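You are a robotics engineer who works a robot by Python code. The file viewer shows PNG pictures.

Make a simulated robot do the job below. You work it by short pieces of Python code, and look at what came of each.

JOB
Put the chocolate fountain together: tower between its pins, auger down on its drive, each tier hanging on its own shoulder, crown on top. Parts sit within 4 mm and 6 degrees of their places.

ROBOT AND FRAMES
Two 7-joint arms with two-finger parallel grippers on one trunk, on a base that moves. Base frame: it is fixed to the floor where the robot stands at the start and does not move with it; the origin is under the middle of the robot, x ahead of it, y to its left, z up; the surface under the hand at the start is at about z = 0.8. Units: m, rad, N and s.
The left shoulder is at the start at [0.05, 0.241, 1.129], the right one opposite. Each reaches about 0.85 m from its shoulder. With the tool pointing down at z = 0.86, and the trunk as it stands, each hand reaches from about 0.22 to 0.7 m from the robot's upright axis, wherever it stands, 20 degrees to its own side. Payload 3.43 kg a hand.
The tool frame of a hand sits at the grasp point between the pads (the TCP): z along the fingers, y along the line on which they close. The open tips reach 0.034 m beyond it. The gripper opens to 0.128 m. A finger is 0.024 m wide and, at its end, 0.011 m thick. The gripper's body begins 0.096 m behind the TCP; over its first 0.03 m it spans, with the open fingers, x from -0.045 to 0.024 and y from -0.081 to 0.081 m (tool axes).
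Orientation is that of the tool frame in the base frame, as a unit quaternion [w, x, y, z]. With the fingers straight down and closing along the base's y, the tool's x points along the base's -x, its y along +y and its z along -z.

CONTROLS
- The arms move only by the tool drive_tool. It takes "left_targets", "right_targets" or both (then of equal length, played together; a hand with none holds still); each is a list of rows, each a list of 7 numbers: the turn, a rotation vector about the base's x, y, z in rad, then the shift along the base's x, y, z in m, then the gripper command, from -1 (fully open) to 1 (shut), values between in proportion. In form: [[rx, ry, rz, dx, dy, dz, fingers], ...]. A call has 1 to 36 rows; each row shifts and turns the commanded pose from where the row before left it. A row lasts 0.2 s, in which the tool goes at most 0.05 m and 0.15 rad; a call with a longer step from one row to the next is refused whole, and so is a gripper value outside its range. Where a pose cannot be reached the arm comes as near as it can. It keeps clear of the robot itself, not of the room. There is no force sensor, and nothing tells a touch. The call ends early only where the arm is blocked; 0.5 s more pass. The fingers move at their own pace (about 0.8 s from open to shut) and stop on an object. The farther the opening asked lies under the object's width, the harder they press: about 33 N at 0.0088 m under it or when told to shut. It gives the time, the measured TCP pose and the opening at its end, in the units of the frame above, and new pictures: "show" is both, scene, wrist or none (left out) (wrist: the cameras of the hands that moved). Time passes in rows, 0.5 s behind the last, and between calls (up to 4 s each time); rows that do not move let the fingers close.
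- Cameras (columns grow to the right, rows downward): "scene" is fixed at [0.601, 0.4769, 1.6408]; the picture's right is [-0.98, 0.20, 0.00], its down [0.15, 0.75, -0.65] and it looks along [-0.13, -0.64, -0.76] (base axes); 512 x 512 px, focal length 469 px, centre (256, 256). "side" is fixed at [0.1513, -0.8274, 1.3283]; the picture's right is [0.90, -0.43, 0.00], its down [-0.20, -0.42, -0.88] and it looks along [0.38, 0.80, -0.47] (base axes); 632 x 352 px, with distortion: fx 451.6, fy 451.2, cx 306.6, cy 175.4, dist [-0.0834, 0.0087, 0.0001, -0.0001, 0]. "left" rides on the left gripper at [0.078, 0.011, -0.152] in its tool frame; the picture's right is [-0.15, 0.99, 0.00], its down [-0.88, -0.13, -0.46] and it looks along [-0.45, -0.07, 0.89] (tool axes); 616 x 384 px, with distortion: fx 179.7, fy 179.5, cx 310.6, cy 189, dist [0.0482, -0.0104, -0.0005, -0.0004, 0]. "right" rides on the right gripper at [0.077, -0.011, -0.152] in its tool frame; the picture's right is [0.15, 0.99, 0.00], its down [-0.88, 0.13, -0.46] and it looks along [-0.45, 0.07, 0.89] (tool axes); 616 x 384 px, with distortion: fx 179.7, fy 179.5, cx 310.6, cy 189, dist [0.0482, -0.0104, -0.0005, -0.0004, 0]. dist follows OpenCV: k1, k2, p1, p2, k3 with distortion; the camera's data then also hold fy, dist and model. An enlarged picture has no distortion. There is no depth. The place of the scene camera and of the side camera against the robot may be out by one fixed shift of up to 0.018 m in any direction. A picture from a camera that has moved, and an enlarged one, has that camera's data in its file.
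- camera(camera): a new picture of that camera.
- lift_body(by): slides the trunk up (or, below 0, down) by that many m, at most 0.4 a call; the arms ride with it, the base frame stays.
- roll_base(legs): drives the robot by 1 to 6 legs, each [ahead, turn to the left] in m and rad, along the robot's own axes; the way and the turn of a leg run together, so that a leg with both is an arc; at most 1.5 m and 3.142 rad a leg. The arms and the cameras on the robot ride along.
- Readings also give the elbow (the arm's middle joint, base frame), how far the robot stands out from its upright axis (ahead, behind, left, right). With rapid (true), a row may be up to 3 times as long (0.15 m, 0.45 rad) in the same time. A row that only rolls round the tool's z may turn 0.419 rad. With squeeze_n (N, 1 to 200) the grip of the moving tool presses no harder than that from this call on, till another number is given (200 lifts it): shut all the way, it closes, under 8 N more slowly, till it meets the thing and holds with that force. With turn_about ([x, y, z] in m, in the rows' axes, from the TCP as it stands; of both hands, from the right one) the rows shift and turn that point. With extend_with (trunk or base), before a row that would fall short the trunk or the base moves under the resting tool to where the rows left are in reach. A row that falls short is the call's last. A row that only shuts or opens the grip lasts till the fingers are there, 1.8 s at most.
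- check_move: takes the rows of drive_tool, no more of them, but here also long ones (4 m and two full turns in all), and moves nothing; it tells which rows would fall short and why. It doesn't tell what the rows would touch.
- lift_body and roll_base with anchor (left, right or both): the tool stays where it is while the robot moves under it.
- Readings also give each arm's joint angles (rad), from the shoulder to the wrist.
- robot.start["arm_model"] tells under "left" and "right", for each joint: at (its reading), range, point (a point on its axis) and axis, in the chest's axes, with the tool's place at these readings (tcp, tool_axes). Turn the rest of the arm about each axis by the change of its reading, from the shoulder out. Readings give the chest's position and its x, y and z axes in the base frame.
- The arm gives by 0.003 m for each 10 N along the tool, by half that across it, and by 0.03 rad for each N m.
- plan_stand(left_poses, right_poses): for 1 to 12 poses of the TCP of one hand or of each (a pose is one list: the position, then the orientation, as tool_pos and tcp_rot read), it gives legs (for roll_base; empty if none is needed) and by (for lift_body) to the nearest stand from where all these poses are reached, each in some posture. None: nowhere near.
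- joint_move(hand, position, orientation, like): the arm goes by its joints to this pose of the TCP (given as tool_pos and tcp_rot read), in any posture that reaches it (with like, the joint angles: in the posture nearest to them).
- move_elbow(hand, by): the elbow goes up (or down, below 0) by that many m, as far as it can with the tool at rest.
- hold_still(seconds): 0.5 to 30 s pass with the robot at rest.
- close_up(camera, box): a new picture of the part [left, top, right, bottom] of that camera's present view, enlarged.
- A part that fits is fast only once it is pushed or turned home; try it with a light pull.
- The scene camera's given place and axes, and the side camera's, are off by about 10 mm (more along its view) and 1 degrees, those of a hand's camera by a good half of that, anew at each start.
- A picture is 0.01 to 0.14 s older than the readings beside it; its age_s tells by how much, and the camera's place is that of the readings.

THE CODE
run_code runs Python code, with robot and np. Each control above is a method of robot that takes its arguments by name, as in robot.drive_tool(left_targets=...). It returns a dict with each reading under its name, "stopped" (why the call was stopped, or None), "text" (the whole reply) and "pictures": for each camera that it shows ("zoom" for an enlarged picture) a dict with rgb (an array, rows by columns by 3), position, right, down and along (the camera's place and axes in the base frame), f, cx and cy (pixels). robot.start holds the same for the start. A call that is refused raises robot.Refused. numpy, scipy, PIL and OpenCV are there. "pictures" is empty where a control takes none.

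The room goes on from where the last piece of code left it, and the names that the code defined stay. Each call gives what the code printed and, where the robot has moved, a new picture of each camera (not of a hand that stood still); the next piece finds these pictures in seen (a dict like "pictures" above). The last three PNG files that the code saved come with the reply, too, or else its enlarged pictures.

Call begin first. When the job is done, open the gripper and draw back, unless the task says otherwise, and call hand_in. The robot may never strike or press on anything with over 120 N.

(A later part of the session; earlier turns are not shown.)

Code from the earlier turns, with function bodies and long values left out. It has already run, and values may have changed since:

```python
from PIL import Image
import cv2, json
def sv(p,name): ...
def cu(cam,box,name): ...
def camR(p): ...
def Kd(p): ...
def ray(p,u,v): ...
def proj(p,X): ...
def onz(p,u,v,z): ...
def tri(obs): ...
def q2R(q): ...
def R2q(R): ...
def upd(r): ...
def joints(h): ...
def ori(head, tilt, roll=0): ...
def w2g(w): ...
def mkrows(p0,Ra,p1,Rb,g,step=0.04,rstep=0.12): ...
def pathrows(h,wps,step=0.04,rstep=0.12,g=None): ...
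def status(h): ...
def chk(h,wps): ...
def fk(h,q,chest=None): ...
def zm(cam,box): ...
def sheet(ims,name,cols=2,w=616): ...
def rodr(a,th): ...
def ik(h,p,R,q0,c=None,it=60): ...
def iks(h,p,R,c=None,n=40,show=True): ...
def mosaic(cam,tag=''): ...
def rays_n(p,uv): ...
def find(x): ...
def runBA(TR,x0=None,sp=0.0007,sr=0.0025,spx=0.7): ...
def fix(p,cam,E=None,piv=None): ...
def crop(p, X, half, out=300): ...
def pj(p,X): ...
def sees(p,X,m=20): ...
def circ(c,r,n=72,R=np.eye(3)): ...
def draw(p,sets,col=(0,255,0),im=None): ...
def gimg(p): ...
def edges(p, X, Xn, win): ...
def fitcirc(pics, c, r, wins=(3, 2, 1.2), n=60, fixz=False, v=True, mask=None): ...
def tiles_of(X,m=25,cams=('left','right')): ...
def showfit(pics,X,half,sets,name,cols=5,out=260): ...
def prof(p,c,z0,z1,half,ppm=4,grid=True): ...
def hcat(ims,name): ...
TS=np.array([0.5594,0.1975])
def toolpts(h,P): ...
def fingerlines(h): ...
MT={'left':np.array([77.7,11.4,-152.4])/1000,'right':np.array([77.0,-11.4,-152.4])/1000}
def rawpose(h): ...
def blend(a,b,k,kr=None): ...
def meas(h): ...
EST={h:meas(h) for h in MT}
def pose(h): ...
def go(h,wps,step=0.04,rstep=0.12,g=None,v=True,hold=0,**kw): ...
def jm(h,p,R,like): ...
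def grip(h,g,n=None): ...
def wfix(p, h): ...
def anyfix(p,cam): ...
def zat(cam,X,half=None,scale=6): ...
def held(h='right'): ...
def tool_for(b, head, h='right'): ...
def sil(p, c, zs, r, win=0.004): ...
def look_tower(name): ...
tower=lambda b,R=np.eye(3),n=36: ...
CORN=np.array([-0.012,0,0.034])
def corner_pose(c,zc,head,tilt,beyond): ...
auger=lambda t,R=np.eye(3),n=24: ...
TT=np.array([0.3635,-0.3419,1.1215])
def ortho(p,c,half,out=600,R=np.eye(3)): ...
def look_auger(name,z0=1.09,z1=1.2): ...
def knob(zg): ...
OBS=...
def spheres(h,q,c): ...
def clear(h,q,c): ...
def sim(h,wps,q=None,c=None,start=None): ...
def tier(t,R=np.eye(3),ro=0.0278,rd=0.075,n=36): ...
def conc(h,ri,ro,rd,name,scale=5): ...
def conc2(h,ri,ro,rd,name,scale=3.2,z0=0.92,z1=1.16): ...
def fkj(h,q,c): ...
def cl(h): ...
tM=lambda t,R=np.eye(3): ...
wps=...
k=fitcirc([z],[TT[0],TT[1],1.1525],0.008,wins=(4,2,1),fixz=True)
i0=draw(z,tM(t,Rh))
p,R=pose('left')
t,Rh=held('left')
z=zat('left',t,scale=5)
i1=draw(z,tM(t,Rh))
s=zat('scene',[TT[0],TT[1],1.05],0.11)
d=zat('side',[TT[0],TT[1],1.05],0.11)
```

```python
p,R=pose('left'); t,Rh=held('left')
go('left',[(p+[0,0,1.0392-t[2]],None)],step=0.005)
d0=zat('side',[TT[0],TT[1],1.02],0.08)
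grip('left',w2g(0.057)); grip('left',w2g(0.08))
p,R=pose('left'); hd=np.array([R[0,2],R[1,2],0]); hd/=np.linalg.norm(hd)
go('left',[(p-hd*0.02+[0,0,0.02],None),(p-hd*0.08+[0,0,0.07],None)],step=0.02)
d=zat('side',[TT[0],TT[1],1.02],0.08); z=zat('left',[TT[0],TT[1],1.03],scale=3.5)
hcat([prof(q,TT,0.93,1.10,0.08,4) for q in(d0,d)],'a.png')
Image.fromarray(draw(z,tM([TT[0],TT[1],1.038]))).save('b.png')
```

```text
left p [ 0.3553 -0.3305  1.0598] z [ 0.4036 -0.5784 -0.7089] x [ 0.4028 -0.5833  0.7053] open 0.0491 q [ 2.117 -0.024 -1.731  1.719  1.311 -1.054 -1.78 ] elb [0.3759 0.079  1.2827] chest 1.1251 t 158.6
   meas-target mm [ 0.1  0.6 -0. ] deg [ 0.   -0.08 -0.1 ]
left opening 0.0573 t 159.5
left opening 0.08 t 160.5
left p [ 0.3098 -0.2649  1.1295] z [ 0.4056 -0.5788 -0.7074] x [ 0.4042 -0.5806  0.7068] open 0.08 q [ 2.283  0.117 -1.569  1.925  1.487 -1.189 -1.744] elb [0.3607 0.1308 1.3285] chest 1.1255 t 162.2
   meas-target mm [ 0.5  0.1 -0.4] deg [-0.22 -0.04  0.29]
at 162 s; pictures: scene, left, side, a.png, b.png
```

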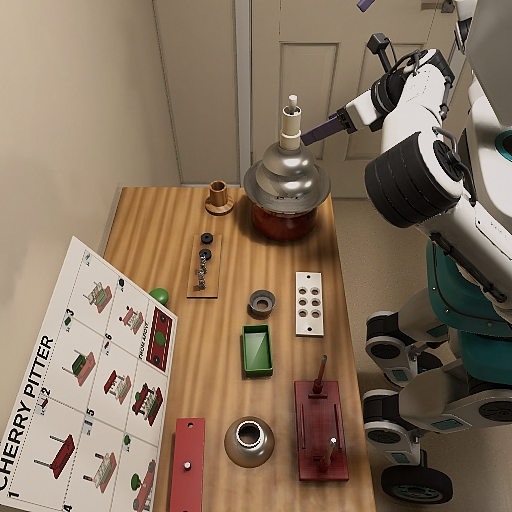

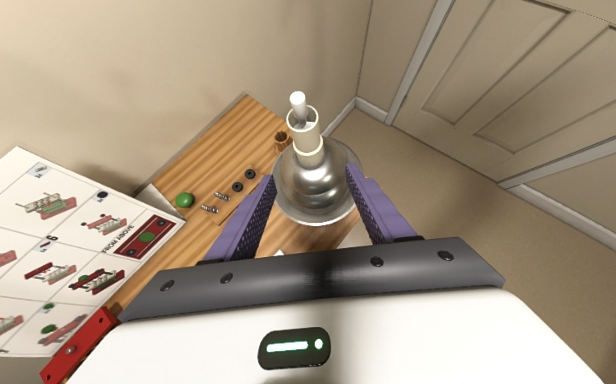

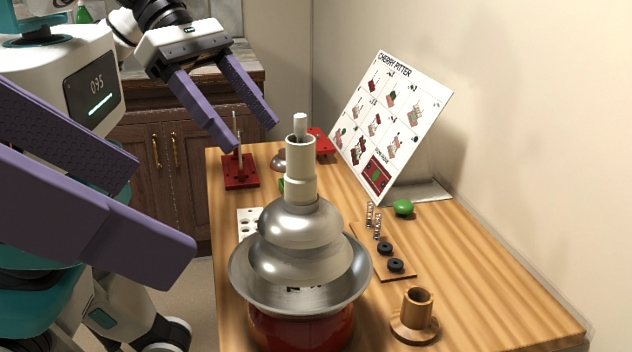

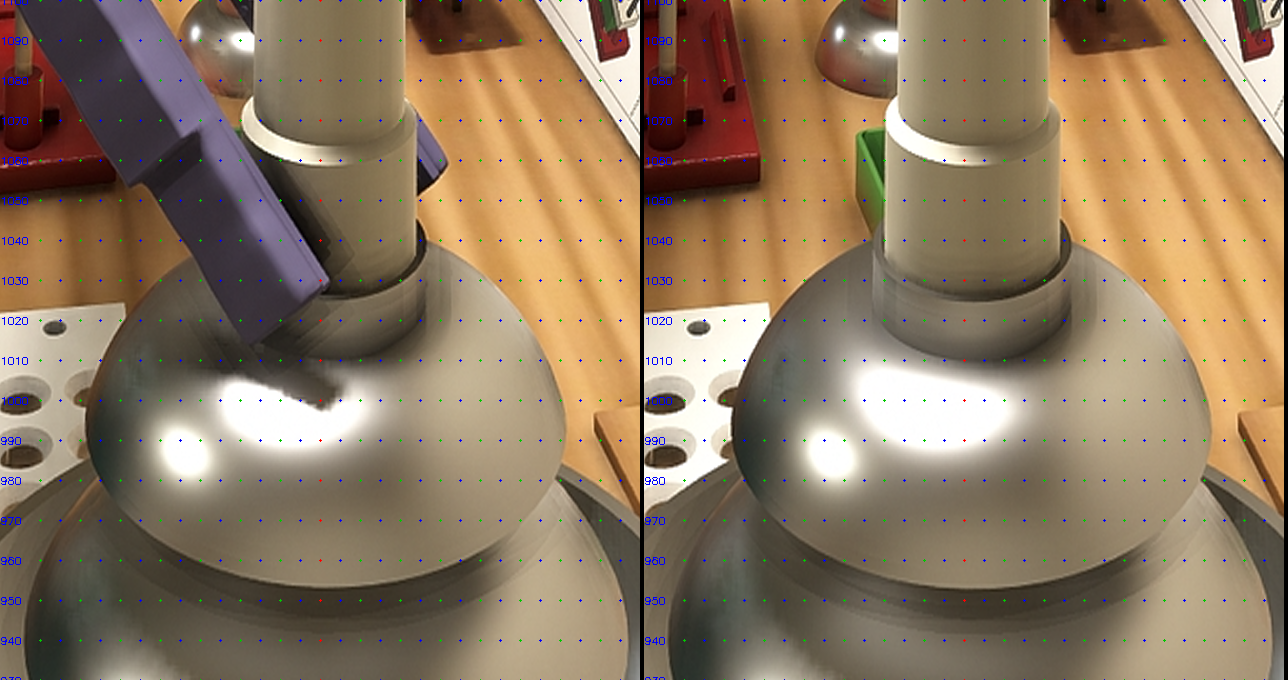

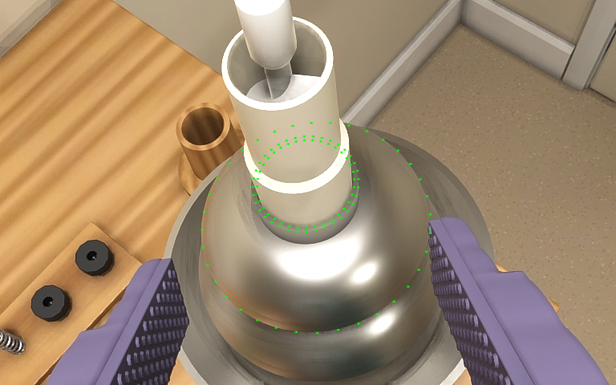

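```python
OBS['rod1']=(np.array([0.4159,0.1352]),0.8,0.956,0.006); OBS['rod2']=(np.array([0.4438,0.2673]),0.8,0.956,0.006)
OBS['tierM']=(TT[:2],0.99,1.025,0.06)
for hd_,tl in[(-12,25),(-12,18),(-12,10)]:
    pS,RS=corner_pose(TS,0.832,hd_,tl,-0.004); print(hd_,tl)
    sim('left',[(np.array([0.40,-0.12,1.15]),ori(-40,40,180)),(pS+[0,0,0.2],RS),(pS,RS),(pS+[0,0,0.2],RS),corner_pose([0.45,-0.15],1.203,-40,tl,-0.004),corner_pose(TT,1.203,-55,tl,-0.004),corner_pose(TT,1.076,-55,tl,-0.004)])
```

```text
-12 25
  to [ 0.4  -0.12  1.15] q [ 2.33  0.55 -1.59  2.09  1.66 -1.36 -1.84] elb [0.38 0.26 1.32] clear 0.159 body tower
  to [0.552 0.199 1.068] q [ 2.27  1.38 -1.8   2.04  1.58 -1.63 -2.33] elb [0.31 0.46 1.17] clear 0.187 lump rod2
  to [0.552 0.199 0.868] q [ 1.92  1.47 -2.09  2.17  1.14 -1.14 -2.17] elb [0.3  0.47 1.13] clear 0.033 lump rod2
  to [0.552 0.199 1.068] q [ 2.27  1.38 -1.8   2.04  1.58 -1.63 -2.33] elb [0.31 0.46 1.17] clear 0.041 lump rod2
  to [ 0.444 -0.145  1.239] q [ 2.35  0.32 -1.56  1.4   1.95 -1.64 -2.3 ] elb [0.36 0.2  1.34] clear 0.204 lump rod2
  to [ 0.359 -0.336  1.239] q [ 2.33 -0.33 -1.5   0.69  1.96 -1.61 -2.59] elb [0.28 0.02 1.32] clear 0.169 lump knob
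  to [ 0.359 -0.336  1.112] q [ 2.16 -0.17 -1.62  1.19  1.85 -1.34 -2.32] elb [0.34 0.04 1.29] clear 0.055 body knob
-12 18
  to [ 0.4  -0.12  1.15] q [ 2.33  0.55 -1.59  2.09  1.66 -1.36 -1.84] elb [0.38 0.26 1.32] clear 0.159 body tower
  to [0.556 0.198 1.068] q [ 2.25  1.29 -1.8   1.9   1.66 -1.69 -2.37] elb [0.32 0.44 1.19] clear 0.199 lump rod2
  to [0.556 0.198 0.868] q [ 1.91  1.39 -2.06  2.05  1.31 -1.2  -2.25] elb [0.32 0.46 1.14] clear 0.046 lump rod2
  to [0.556 0.198 1.068] q [ 2.25  1.29 -1.8   1.9   1.66 -1.69 -2.37] elb [0.32 0.44 1.19] clear 0.056 lump rod2
  to [ 0.448 -0.148  1.239] q [ 2.33  0.23 -1.57  1.22  2.02 -1.74 -2.39] elb [0.36 0.17 1.34] clear 0.215 lump rod1
  unreachable at [ 0.374 -0.312  1.239]
-12 10
  to [ 0.4  -0.12  1.15] q [ 2.33  0.55 -1.59  2.09  1.66 -1.36 -1.84] elb [0.38 0.26 1.32] clear 0.159 body tower
  to [0.561 0.197 1.068] q [ 2.22  1.2  -1.82  1.75  1.75 -1.76 -2.43] elb [0.34 0.43 1.2 ] clear 0.212 lump rod2
  to [0.561 0.197 0.868] q [ 1.89  1.3  -2.03  1.91  1.48 -1.28 -2.35] elb [0.34 0.44 1.15] clear 0.064 lump rod2
  to [0.561 0.197 1.068] q [ 2.22  1.2  -1.81  1.75  1.75 -1.76 -2.43] elb [0.34 0.43 1.2 ] clear 0.074 lump rod2
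  to [ 0.451 -0.151  1.239] q [ 2.31  0.12 -1.59  0.99  2.07 -1.87 -2.49] elb [0.36 0.13 1.33] clear 0.226 body knob
  unreachable at [ 0.3972 -0.2714  1.2386]
at 162 s; pictures: none, as the robot has not moved
```

```python
pS,RS=corner_pose(TS,0.832,-4,24,-0.004)
wps=[(np.array([0.40,-0.12,1.15]),ori(-40,40,180)),(pS+[0,0,0.2],RS),(pS+[0,0,0.08],RS)]
sim('left',wps+[(pS,RS)])
a=chk('left',wps+[(pS,RS)])
if 'every row' in a['text']:
    go('left',wps,step=0.03,g=w2g(0.072)); cl('left')
    go('left',[(pS+[0,0,0.03],RS)],step=0.015); cl('left')
    tS=lambda t,R=np.eye(3):tier(t,R,.0215,.045)
    z=zat('left',[*TS,0.844],scale=4.5); d=zat('side',[*TS,0.93],0.14); s=zat('scene',[0.5,0.2,0.9],0.15)
    x=fitcirc([z],[*TS,0.844],0.0195,wins=(2,1,0.7),fixz=True); TSw=x[:2]
    sheet([draw(q,tS([*TSw,0.844])+[fingerlines('left')]) for q in(z,d,s)],'a.png')
```

```text
to [ 0.4  -0.12  1.15] q [ 2.33  0.55 -1.59  2.09  1.66 -1.36 -1.84] elb [0.38 0.26 1.32] clear 0.159 body tower
  to [0.553 0.198 1.068] q [ 2.29  1.33 -1.83  2.03  1.56 -1.66 -2.17] elb [0.32 0.45 1.18] clear 0.191 lump rod2
  to [0.553 0.198 0.948] q [ 2.09  1.42 -1.99  2.16  1.32 -1.4  -2.08] elb [0.31 0.46 1.15] clear 0.084 lump rod2
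  to [0.553 0.198 0.868] q [ 1.93  1.41 -2.11  2.16  1.13 -1.2  -1.98] elb [0.31 0.46 1.14] clear 0.036 body rod2
every row is in reach
left p [0.5522 0.1982 0.9481] z [ 0.4075 -0.0292 -0.9127] x [ 0.9106 -0.062   0.4086] open 0.072 q [ 2.073  1.428 -1.97   2.168  1.316 -1.403 -2.072] elb [0.3056 0.4637 1.1502] chest 1.1253 t 167.4
   meas-target mm [-0.6  0.4  0.3] deg [-0.14 -0.18  0.12]
clear 0.084 lump rod2
left p [0.5522 0.1981 0.8982] z [ 0.4073 -0.0288 -0.9129] x [ 0.9107 -0.0624  0.4083] open 0.072 q [ 1.955  1.435 -2.026  2.176  1.192 -1.281 -2.019] elb [0.3044 0.4627 1.1399] chest 1.1253 t 168.7
   meas-target mm [-0.8  0.4  0.6] deg [-0.11 -0.19  0.11]
clear 0.048 body rod2
c [0.5604 0.1968 0.844 ] r 0.0195 med mm 0.11 n 56
at 169 s; pictures: scene, left, side, a.png
```

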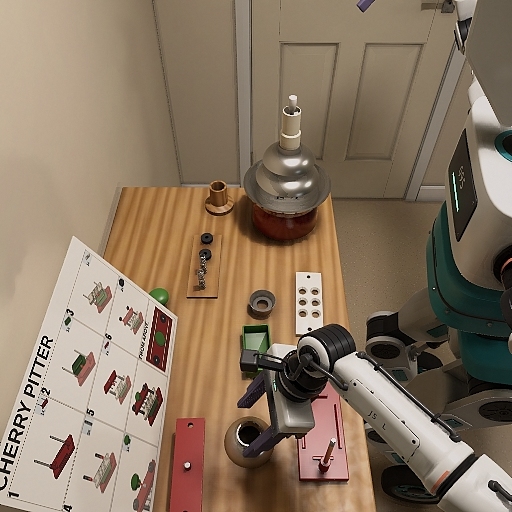

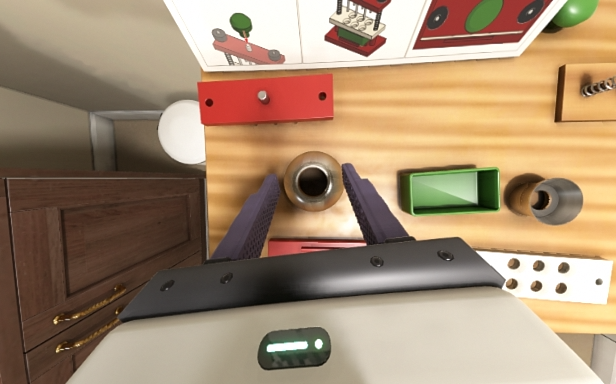

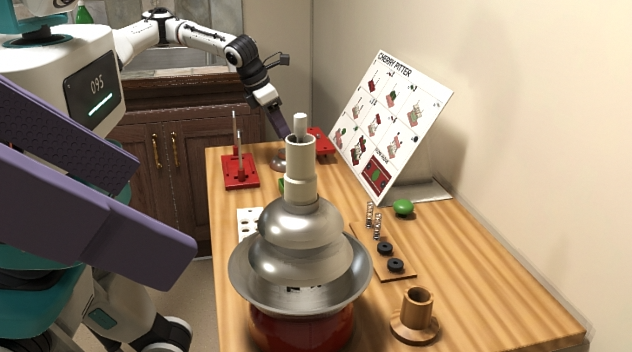

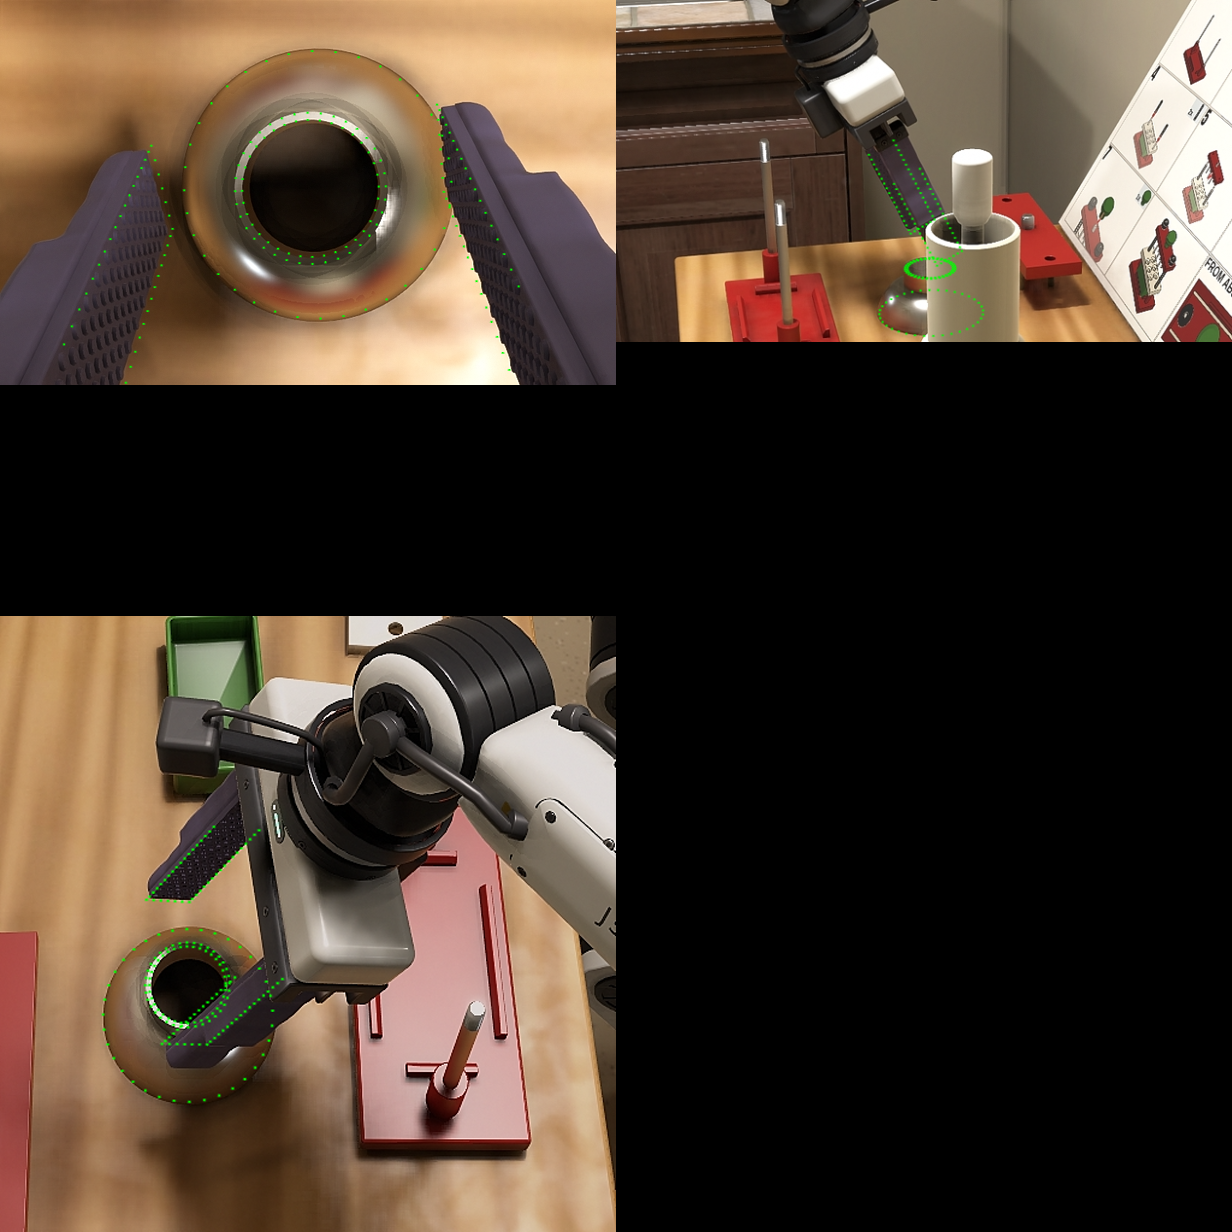

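```python
pS,RS=corner_pose(TSw,0.832,-4,24,-0.003); pS=pS+RS[:,1]*0.0007
go('left',[(pS,RS)],step=0.01,g=w2g(0.06)); cl('left')
z=zat('left',[*TSw,0.844],scale=4.5)
x=fitcirc([z],[*TSw,0.844],0.0195,wins=(1.5,1,0.7),fixz=True); p,R=pose('left'); dy=(x[:3]-p)@R[:,1]; print('collar top rel. corner',(x[:3]-(p+R@CORN))*1000,'tool y',dy*1000)
i0=draw(z,tS(x[:3])+[fingerlines('left')])
if abs(dy+0.0007)<0.002:
    grip('left',w2g(0.05)); grip('left',1.0,n=40)
    z0=zat('left',[*TSw,0.844],scale=4.5); x=fitcirc([z0],x[:3],0.0195,wins=(1.2,1,0.7),fixz=True)
    p,R=pose('left'); HB=(x[:3]-p)@R; HR=R.T.copy(); i1=draw(z0,tS(*held('left')))
    go('left',[(p+[0,0,0.025],None)],step=0.008)
    t,Rh=held('left'); z=zat('left',t,scale=4.5); d=zat('side',t)
    sheet([i0,i1,draw(z,tS(t,Rh)),draw(d,tS(t,Rh))],'a.png')
else: Image.fromarray(i0).save('a.png')
```

```text
left p [0.5542 0.1968 0.8673] z [ 0.4069 -0.0288 -0.913 ] x [ 0.9109 -0.062   0.408 ] open 0.06 q [ 1.876  1.412 -2.059  2.157  1.117 -1.201 -1.974] elb [0.3133 0.4606 1.138 ] chest 1.1253 t 169.9
   meas-target mm [-0.9  0.8 -1.7] deg [-0.13 -0.14  0.16]
clear 0.035 body rod2
c [0.5601 0.1971 0.844 ] r 0.0195 med mm 0.13 n 50
collar top rel. corner [ 3.0242  0.5075 12.5884] tool y -0.6998171402417176
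left opening 0.0499 t 170.9
left opening 0.0428 t 172.1
c [0.56   0.1969 0.844 ] r 0.0192 med mm 0.12 n 48
left p [0.5544 0.1968 0.8921] z [ 0.4066 -0.0292 -0.9132] x [ 0.9111 -0.0607  0.4076] open 0.0428 q [ 1.918  1.424 -2.009  2.164  1.182 -1.267 -2.014] elb [0.3086 0.4642 1.1377] chest 1.1252 t 173.3
   meas-target mm [ 0.8 -0.1 -0.8] deg [-0.09  0.05  0.12]
at 173 s; pictures: scene, left, side, a.png
```

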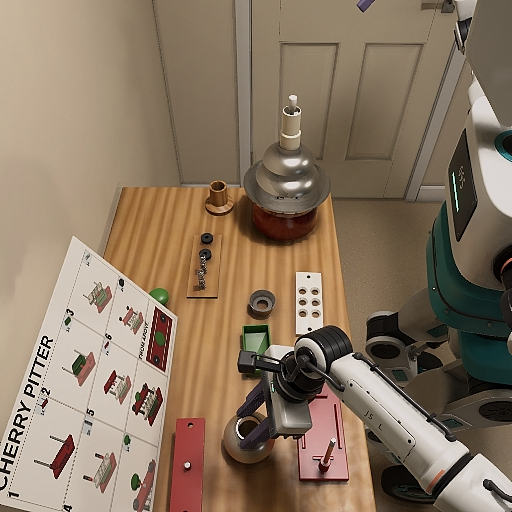

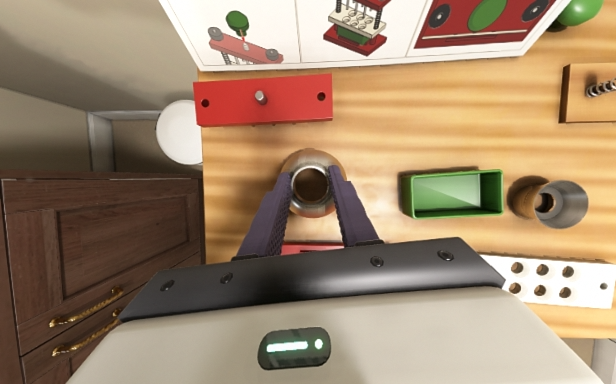

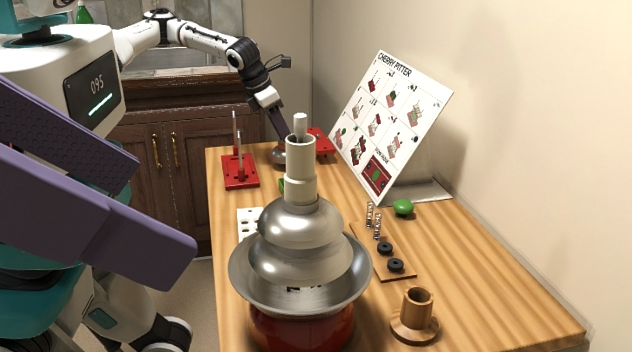

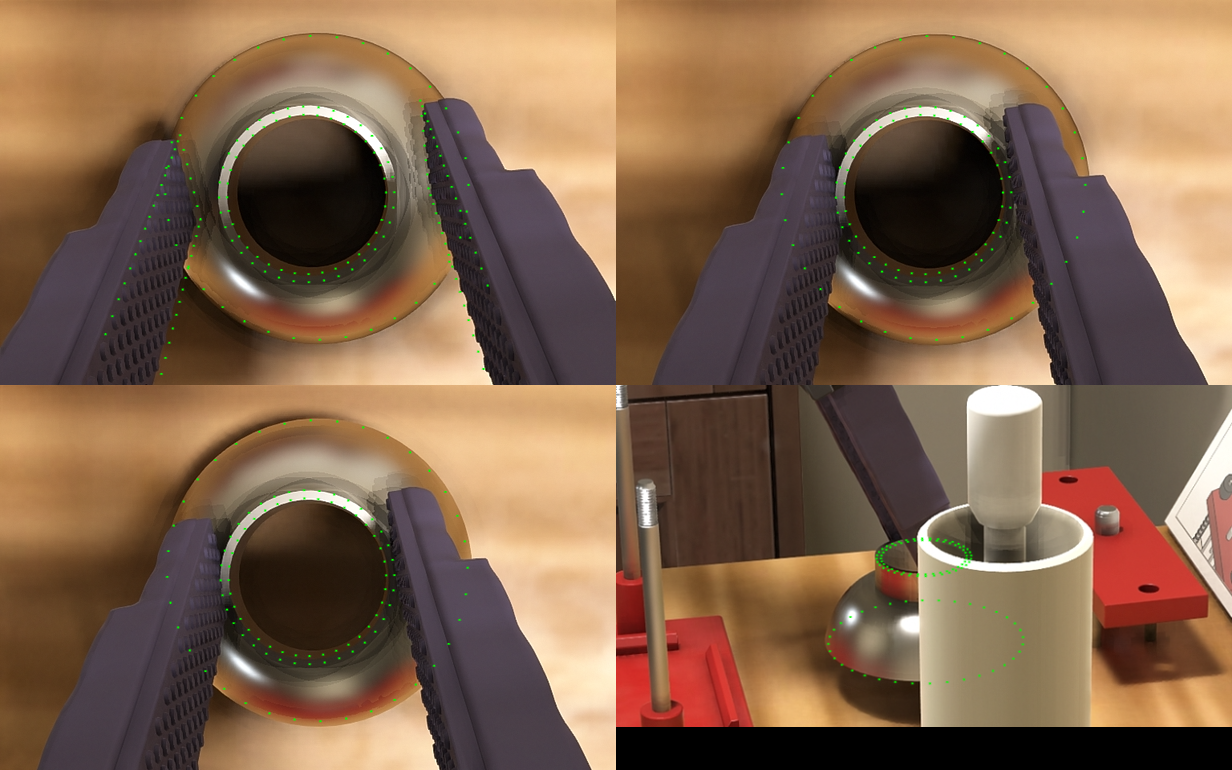

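```python
go('left',[tool_for([0.56,0.197,1.06],-4,'left')],step=0.025)
r=upd(robot.lift_body(by=0.05))
for h in MT: EST[h]=meas(h)
wps=[tool_for([0.46,-0.14,1.215],-40,'left'),tool_for([TT[0],TT[1],1.215],-55,'left')]
sim('left',wps+[tool_for([TT[0],TT[1],1.088],-55,'left')])
a=chk('left',wps+[tool_for([TT[0],TT[1],1.088],-55,'left')])
if 'every row' in a['text']:
    go('left',wps,step=0.025,rstep=0.08); cl('left')
    t,Rh=held('left'); z=zat('left',t,scale=5)
    k=fitcirc([z],[TT[0],TT[1],1.1525],0.008,wins=(4,2,1),fixz=True); print('collar',t)
    Image.fromarray(draw(z,tS(t,Rh)+[circ(k[:3],.008,18)])).save('a.png')
```

```text
left p [0.5547 0.1966 1.0836] z [ 0.4075 -0.028  -0.9128] x [ 0.9107 -0.0609  0.4085] open 0.0428 q [ 2.258  1.304 -1.763  1.997  1.574 -1.698 -2.169] elb [0.3217 0.4474 1.1871] chest 1.1277 t 175.4
   meas-target mm [ 1.  -0.5  0.5] deg [ 0.03 -0.05  0.04]
  to [ 0.455 -0.137  1.238] q [ 2.3   0.39 -1.61  1.55  1.92 -1.55 -2.26] elb [0.38 0.21 1.37] clear 0.239 body knob
  to [ 0.36  -0.337  1.238] q [ 2.26 -0.26 -1.54  0.9   1.94 -1.52 -2.48] elb [0.31 0.03 1.36] clear 0.168 lump knob
  to [ 0.36  -0.337  1.111] q [ 2.1  -0.17 -1.68  1.27  1.81 -1.27 -2.26] elb [0.35 0.04 1.32] clear 0.054 body knob
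left hand would fall short: row 2 (row 2: the arm would meet the robot's body; short by 0.01 m and 0.017 rad; another posture of the arm reaches the last pose; with extend_with the robot looks for a place from which the rows are in reach)
at 177 s; pictures: scene, right, left, side
```

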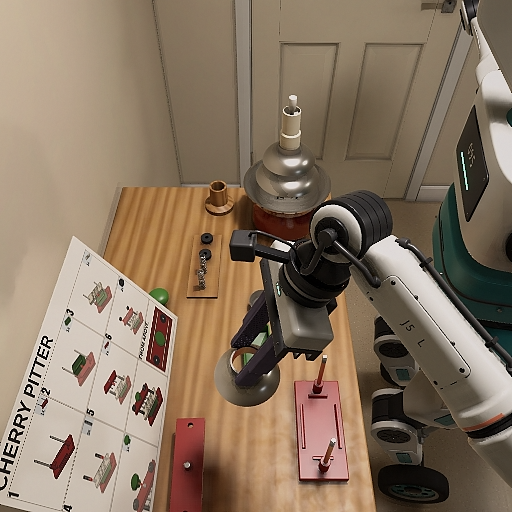

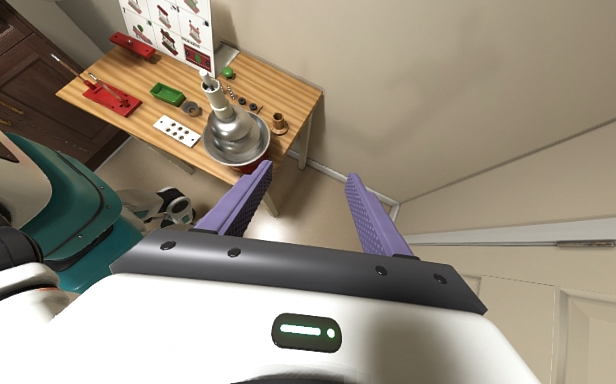

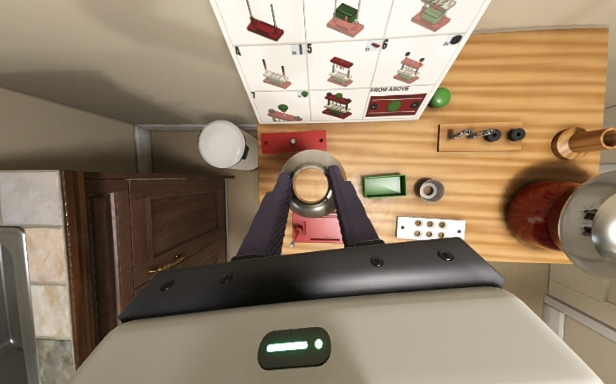

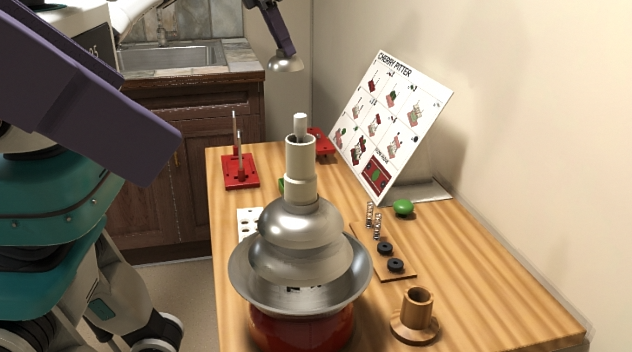

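```python
for hd_ in(-65,-75,-85):
    for zt in (1.215,1.205):
        wps=[tool_for([0.46,-0.14,zt],-45,'left'),tool_for([TT[0],TT[1],zt],hd_,'left')]
        print(hd_,zt); a=chk('left',wps+[tool_for([TT[0],TT[1],1.088],hd_,'left')])
    sim('left',wps)
```

```text
-65 1.215
every row is in reach
-65 1.205
every row is in reach
  to [ 0.456 -0.136  1.228] q [ 2.27  0.42 -1.6   1.58  1.92 -1.52 -2.34] elb [0.38 0.22 1.36] clear 0.237 body knob
  to [ 0.361 -0.337  1.228] q [ 2.21 -0.21 -1.52  0.97  1.95 -1.47 -2.64] elb [0.33 0.04 1.35] clear 0.159 lump knob
-75 1.215
every row is in reach
-75 1.205
every row is in reach
  to [ 0.456 -0.136  1.228] q [ 2.27  0.42 -1.6   1.58  1.92 -1.52 -2.34] elb [0.38 0.22 1.36] clear 0.237 body knob
  to [ 0.362 -0.336  1.228] q [ 2.18 -0.18 -1.49  0.96  1.96 -1.47 -2.83] elb [0.34 0.04 1.35] clear 0.159 lump knob
-85 1.215
every row is in reach
-85 1.205
every row is in reach
  to [ 0.456 -0.136  1.228] q [ 2.27  0.42 -1.6   1.58  1.92 -1.52 -2.34] elb [0.38 0.22 1.36] clear 0.237 body knob
  unreachable at [ 0.3625 -0.3361  1.2283]
at 177 s; pictures: scene, side
```

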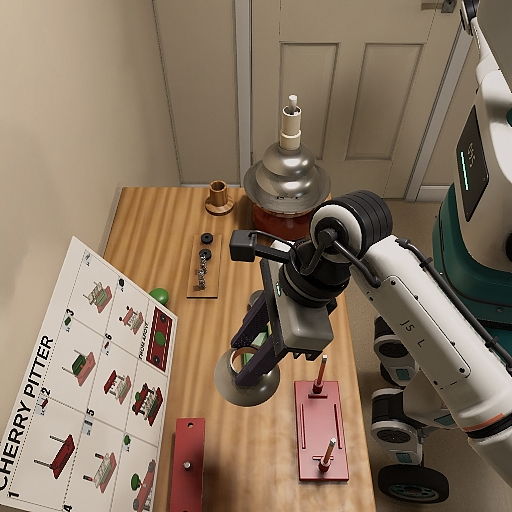

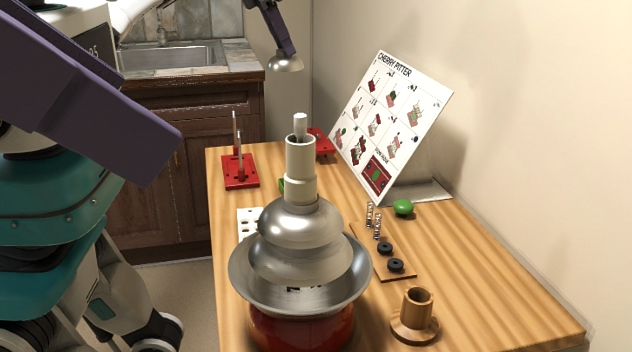

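```python
HS=-72
wps=[tool_for([0.46,-0.14,1.21],-45,'left'),tool_for([TT[0],TT[1],1.21],HS,'left')]
go('left',wps,step=0.025,rstep=0.08); cl('left')
t,Rh=held('left'); z=zat('left',t,scale=5)
k=fitcirc([z],[TT[0],TT[1],1.1525],0.008,wins=(4,2,1),fixz=True); print('collar',t)
i0=draw(z,tS(t,Rh)+[circ(k[:3],.008,18)])
if np.linalg.norm(k[:2]-t[:2])<0.005:
    go('left',[tool_for([TT[0],TT[1],1.144],HS,'left')],step=0.012)
    t,Rh=held('left'); z=zat('left',t,scale=6); print(t,np.degrees(Rh[:2,2]))
    sheet([i0,draw(z,tS(t,Rh))],'a.png')
    Image.fromarray(crop(z,t,0.03,900)['rgb']).save('b.png')
```

```text
left p [ 0.3621 -0.3363  1.2319] z [ 0.1275 -0.386  -0.9136] x [ 0.282  -0.869   0.4066] open 0.0428 q [ 2.187 -0.197 -1.496  0.946  1.955 -1.477 -2.784] elb [0.3359 0.039  1.3515] chest 1.1773 t 181.9
   meas-target mm [ 1.5  0.4 -2.4] deg [ 0.23 -0.23 -0.18]
clear 0.163 lump knob
c [ 0.3642 -0.3416  1.1525] r 0.0082 med mm 0.09 n 58
collar [ 0.3644 -0.3416  1.2086]
left p [ 0.361  -0.3365  1.1676] z [ 0.1264 -0.3865 -0.9136] x [ 0.2825 -0.8688  0.4066] open 0.0428 q [ 2.093 -0.138 -1.552  1.157  1.878 -1.351 -2.669] elb [0.3596 0.0492 1.3281] chest 1.1786 t 183.5
   meas-target mm [-0.7 -0.   0.5] deg [ 0.22 -0.13 -0.21]
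[ 0.3632 -0.3419  1.1442] [-0.0637 -0.1097]
at 184 s; pictures: scene, left, side, a.png, b.png
```

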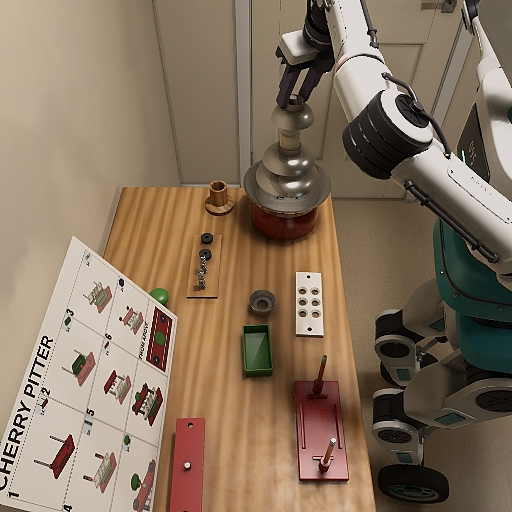

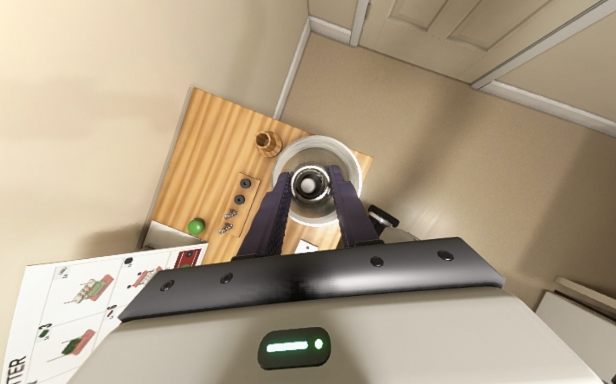

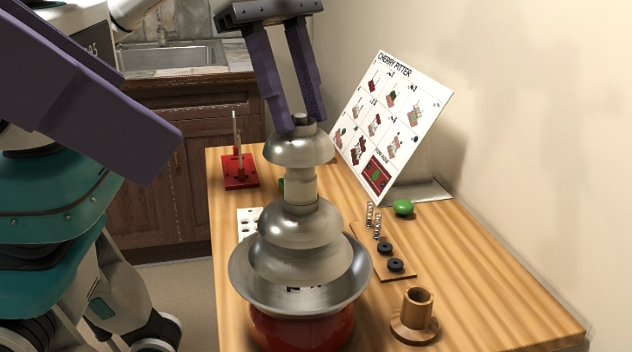

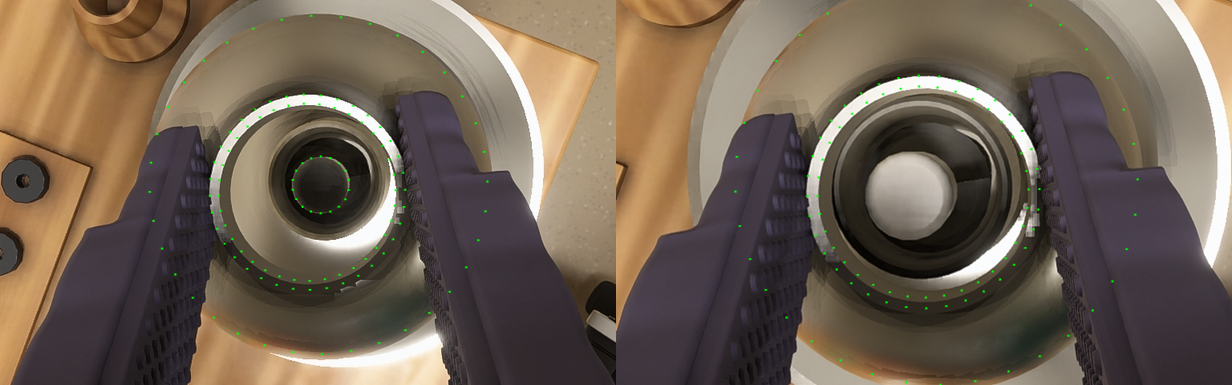

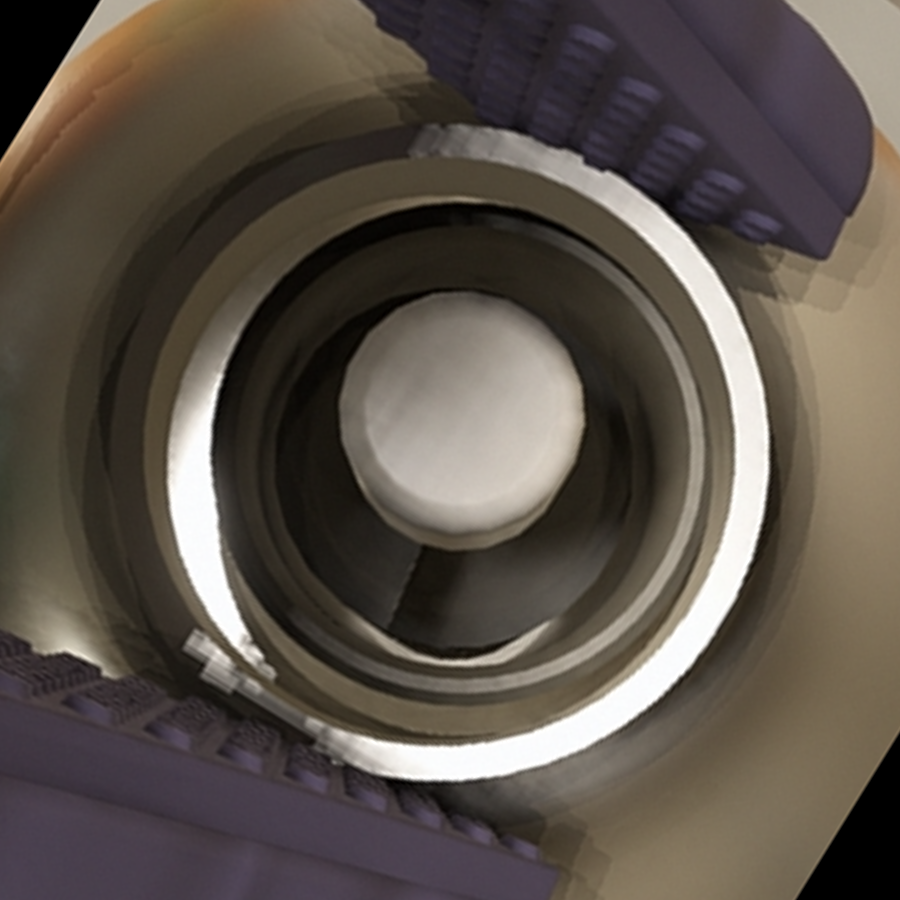

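```python
def gam(im,g=0.55): return (255*(im/255.)**g).astype(np.uint8)
def polar(p,c,r0=0.012,r1=0.025,ppm=25,n=900):
    a=np.linspace(0,2*np.pi,n,endpoint=False); rr=np.arange(r0,r1,0.001/ppm)
    X=np.array(c)+np.stack([np.outer(rr,np.cos(a)),np.outer(rr,np.sin(a)),np.zeros((len(rr),n))],-1)
    uv=pj(p,X.reshape(-1,3)).astype(np.float32); im=gam(cv2.remap(p['rgb'],uv[:,0].reshape(len(rr),n),uv[:,1].reshape(len(rr),n),cv2.INTER_CUBIC))
    for r in np.arange(r0,r1,0.001):
        y=int(round((r-r0)*1000*ppm)); cv2.putText(im,'%d'%round(r*1000),(0,y+4),0,0.35,(255,0,0),1)
        for x in range(0,n,n//24): cv2.circle(im,(x,y),1,(0,255,0) if x%(n//4) else (255,0,0),-1)
    return im
def rims(name):
    t,Rh=held('left'); z=zat('left',t,scale=6); zg=dict(z); zg['rgb']=gam(z['rgb']); zg.pop('g',None)
    a=fitcirc([zg],t,0.0195,wins=(0.8,0.5),fixz=True); b=fitcirc([zg],[t[0],t[1],1.1215],0.0168,wins=(0.9,0.5),fixz=True)
    print('collar - tower mm',(a-b)[:3]*1000)
    Image.fromarray(np.vstack([polar(z,a[:3],n=960),polar(z,b[:3],n=960),polar(z,a[:3]-[0,0,0.0165],n=960)])).save(name); return a,b
a,b=rims('a.png')
d=zat('side',t-[0,0,0.04],0.05); s=zat('scene',t-[0,0,0.04])
for q in(s,d): print(q['cam'],'tower',sil(q,TT,np.linspace(1.078,1.083,6),.019,0.003)[:2],'dome',sil(q,TT,t[2]-np.linspace(0.041,0.045,4),.0452,0.003)[:2])
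```

```text
c [ 0.3628 -0.3413  1.1442] r 0.0197 med mm 0.04 n 58
c [ 0.3634 -0.3416  1.1215] r 0.0172 med mm 0.17 n 38
collar - tower mm [-0.5291  0.2375 22.6961]
scene tower (np.float64(-0.05), np.float64(21.65)) dome (np.float64(1.95), np.float64(45.75))
side tower (np.float64(2.15), np.float64(18.75)) dome (np.float64(0.3), np.float64(45.9))
at 184 s; pictures: a.png
```

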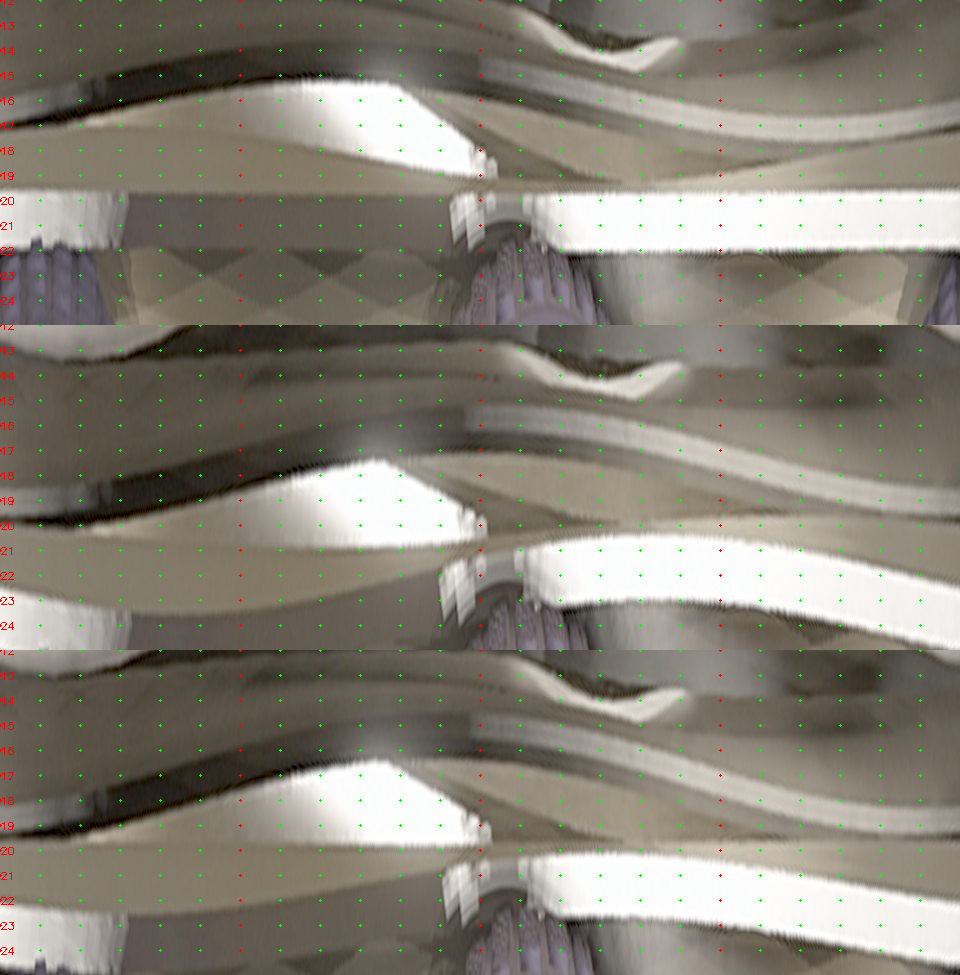

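```python
p,R=pose('left')
go('left',[(p+[0.0020,-0.00055,-0.002],None)],step=0.003,hold=1)
def rims(name,ri=0.0197,dz=0.0165):
    t,Rh=held('left'); z=zat('left',t,scale=6); zg=dict(z); zg['rgb']=gam(z['rgb']); zg.pop('g',None)
    a=fitcirc([zg],t,ri,wins=(0.8,0.5),fixz=True)
    Image.fromarray(np.vstack([polar(z,a[:3],n=960),polar(z,[a[0],a[1],1.1215],n=960)])).save(name); return a
a=rims('a.png'); t,Rh=held('left')
d=zat('side',t-[0,0,0.04],0.05); s=zat('scene',t-[0,0,0.04])
for q in(s,d): print(q['cam'],'tower',sil(q,TT,np.linspace(1.05,1.06,6),.022,0.003)[:2],'dome',sil(q,TT,t[2]-np.linspace(0.041,0.045,4),.0455,0.003)[:2])
```

```text
left p [ 0.363  -0.3373  1.1658] z [ 0.1269 -0.3859 -0.9138] x [ 0.2812 -0.8694  0.4063] open 0.0428 q [ 2.089 -0.138 -1.553  1.152  1.876 -1.349 -2.674] elb [0.3576 0.0498 1.3275] chest 1.1785 t 184.1
   meas-target mm [ 0.2 -0.8  1.1] deg [ 0.08 -0.11 -0.11]
c [ 0.3649 -0.3421  1.1425] r 0.0197 med mm 0.02 n 58
scene tower (np.float64(-0.5), np.float64(21.7)) dome (np.float64(-0.5), np.float64(45.8))
side tower (np.float64(2.05), np.float64(21.95)) dome (np.float64(2.5), np.float64(45.6))
at 184 s; pictures: scene, side, a.png
```

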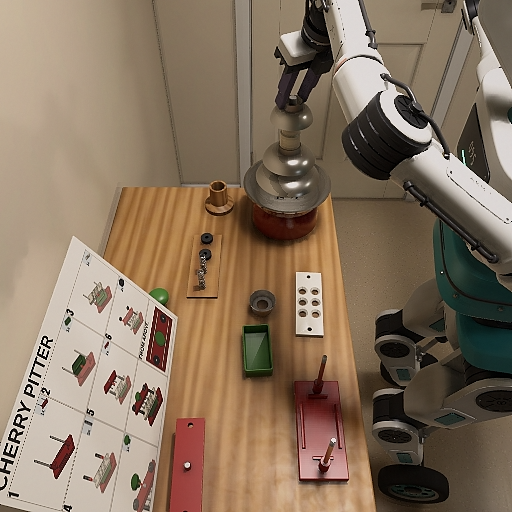

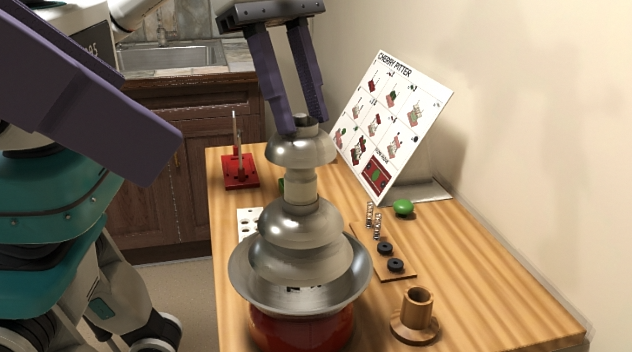

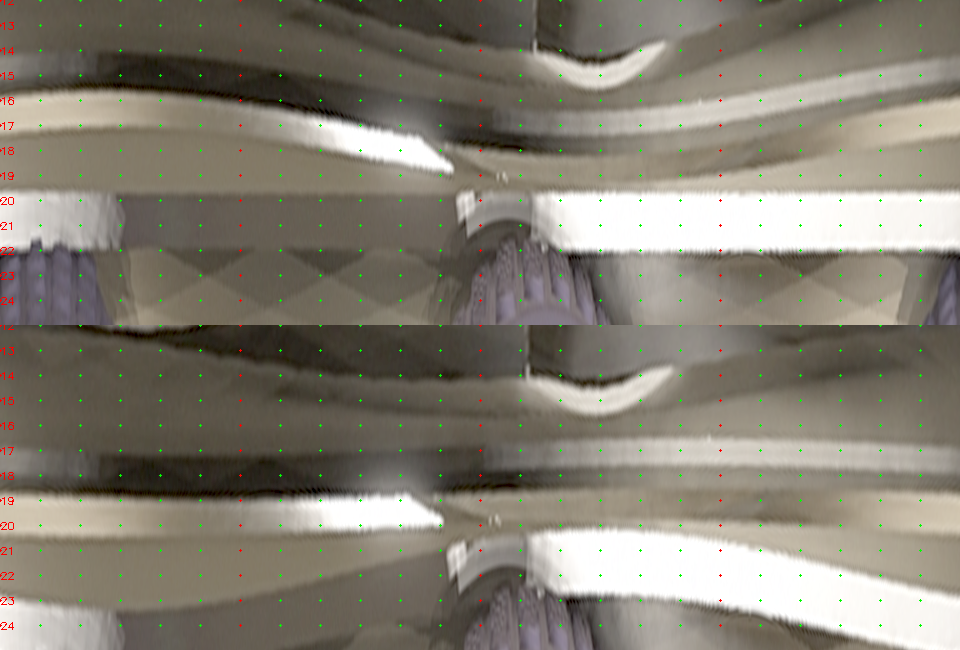

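```python
p,R=pose('left')
go('left',[(p+[0,0,-0.014],None)],step=0.003)
a=rims('a.png'); t,Rh=held('left'); print(t)
z=zat('left',t,scale=5); d=zat('side',t-[0,0,0.02],0.06)
sheet([draw(z,tS(t,Rh)),draw(d,tS(t,Rh))],'b.png')
```

```text
left p [ 0.3629 -0.3377  1.1523] z [ 0.1265 -0.3855 -0.914 ] x [ 0.2808 -0.8698  0.4057] open 0.0428 q [ 2.066 -0.131 -1.566  1.183  1.855 -1.326 -2.655] elb [0.3642 0.0443 1.322 ] chest 1.1785 t 185.3
   meas-target mm [-0.4 -1.7  1.5] deg [ 0.07  0.01 -0.07]
c [ 0.3651 -0.343   1.1289] r 0.0193 med mm 0.13 n 52
[ 0.3652 -0.3431  1.1289]
at 185 s; pictures: scene, left, side, a.png, b.png
```

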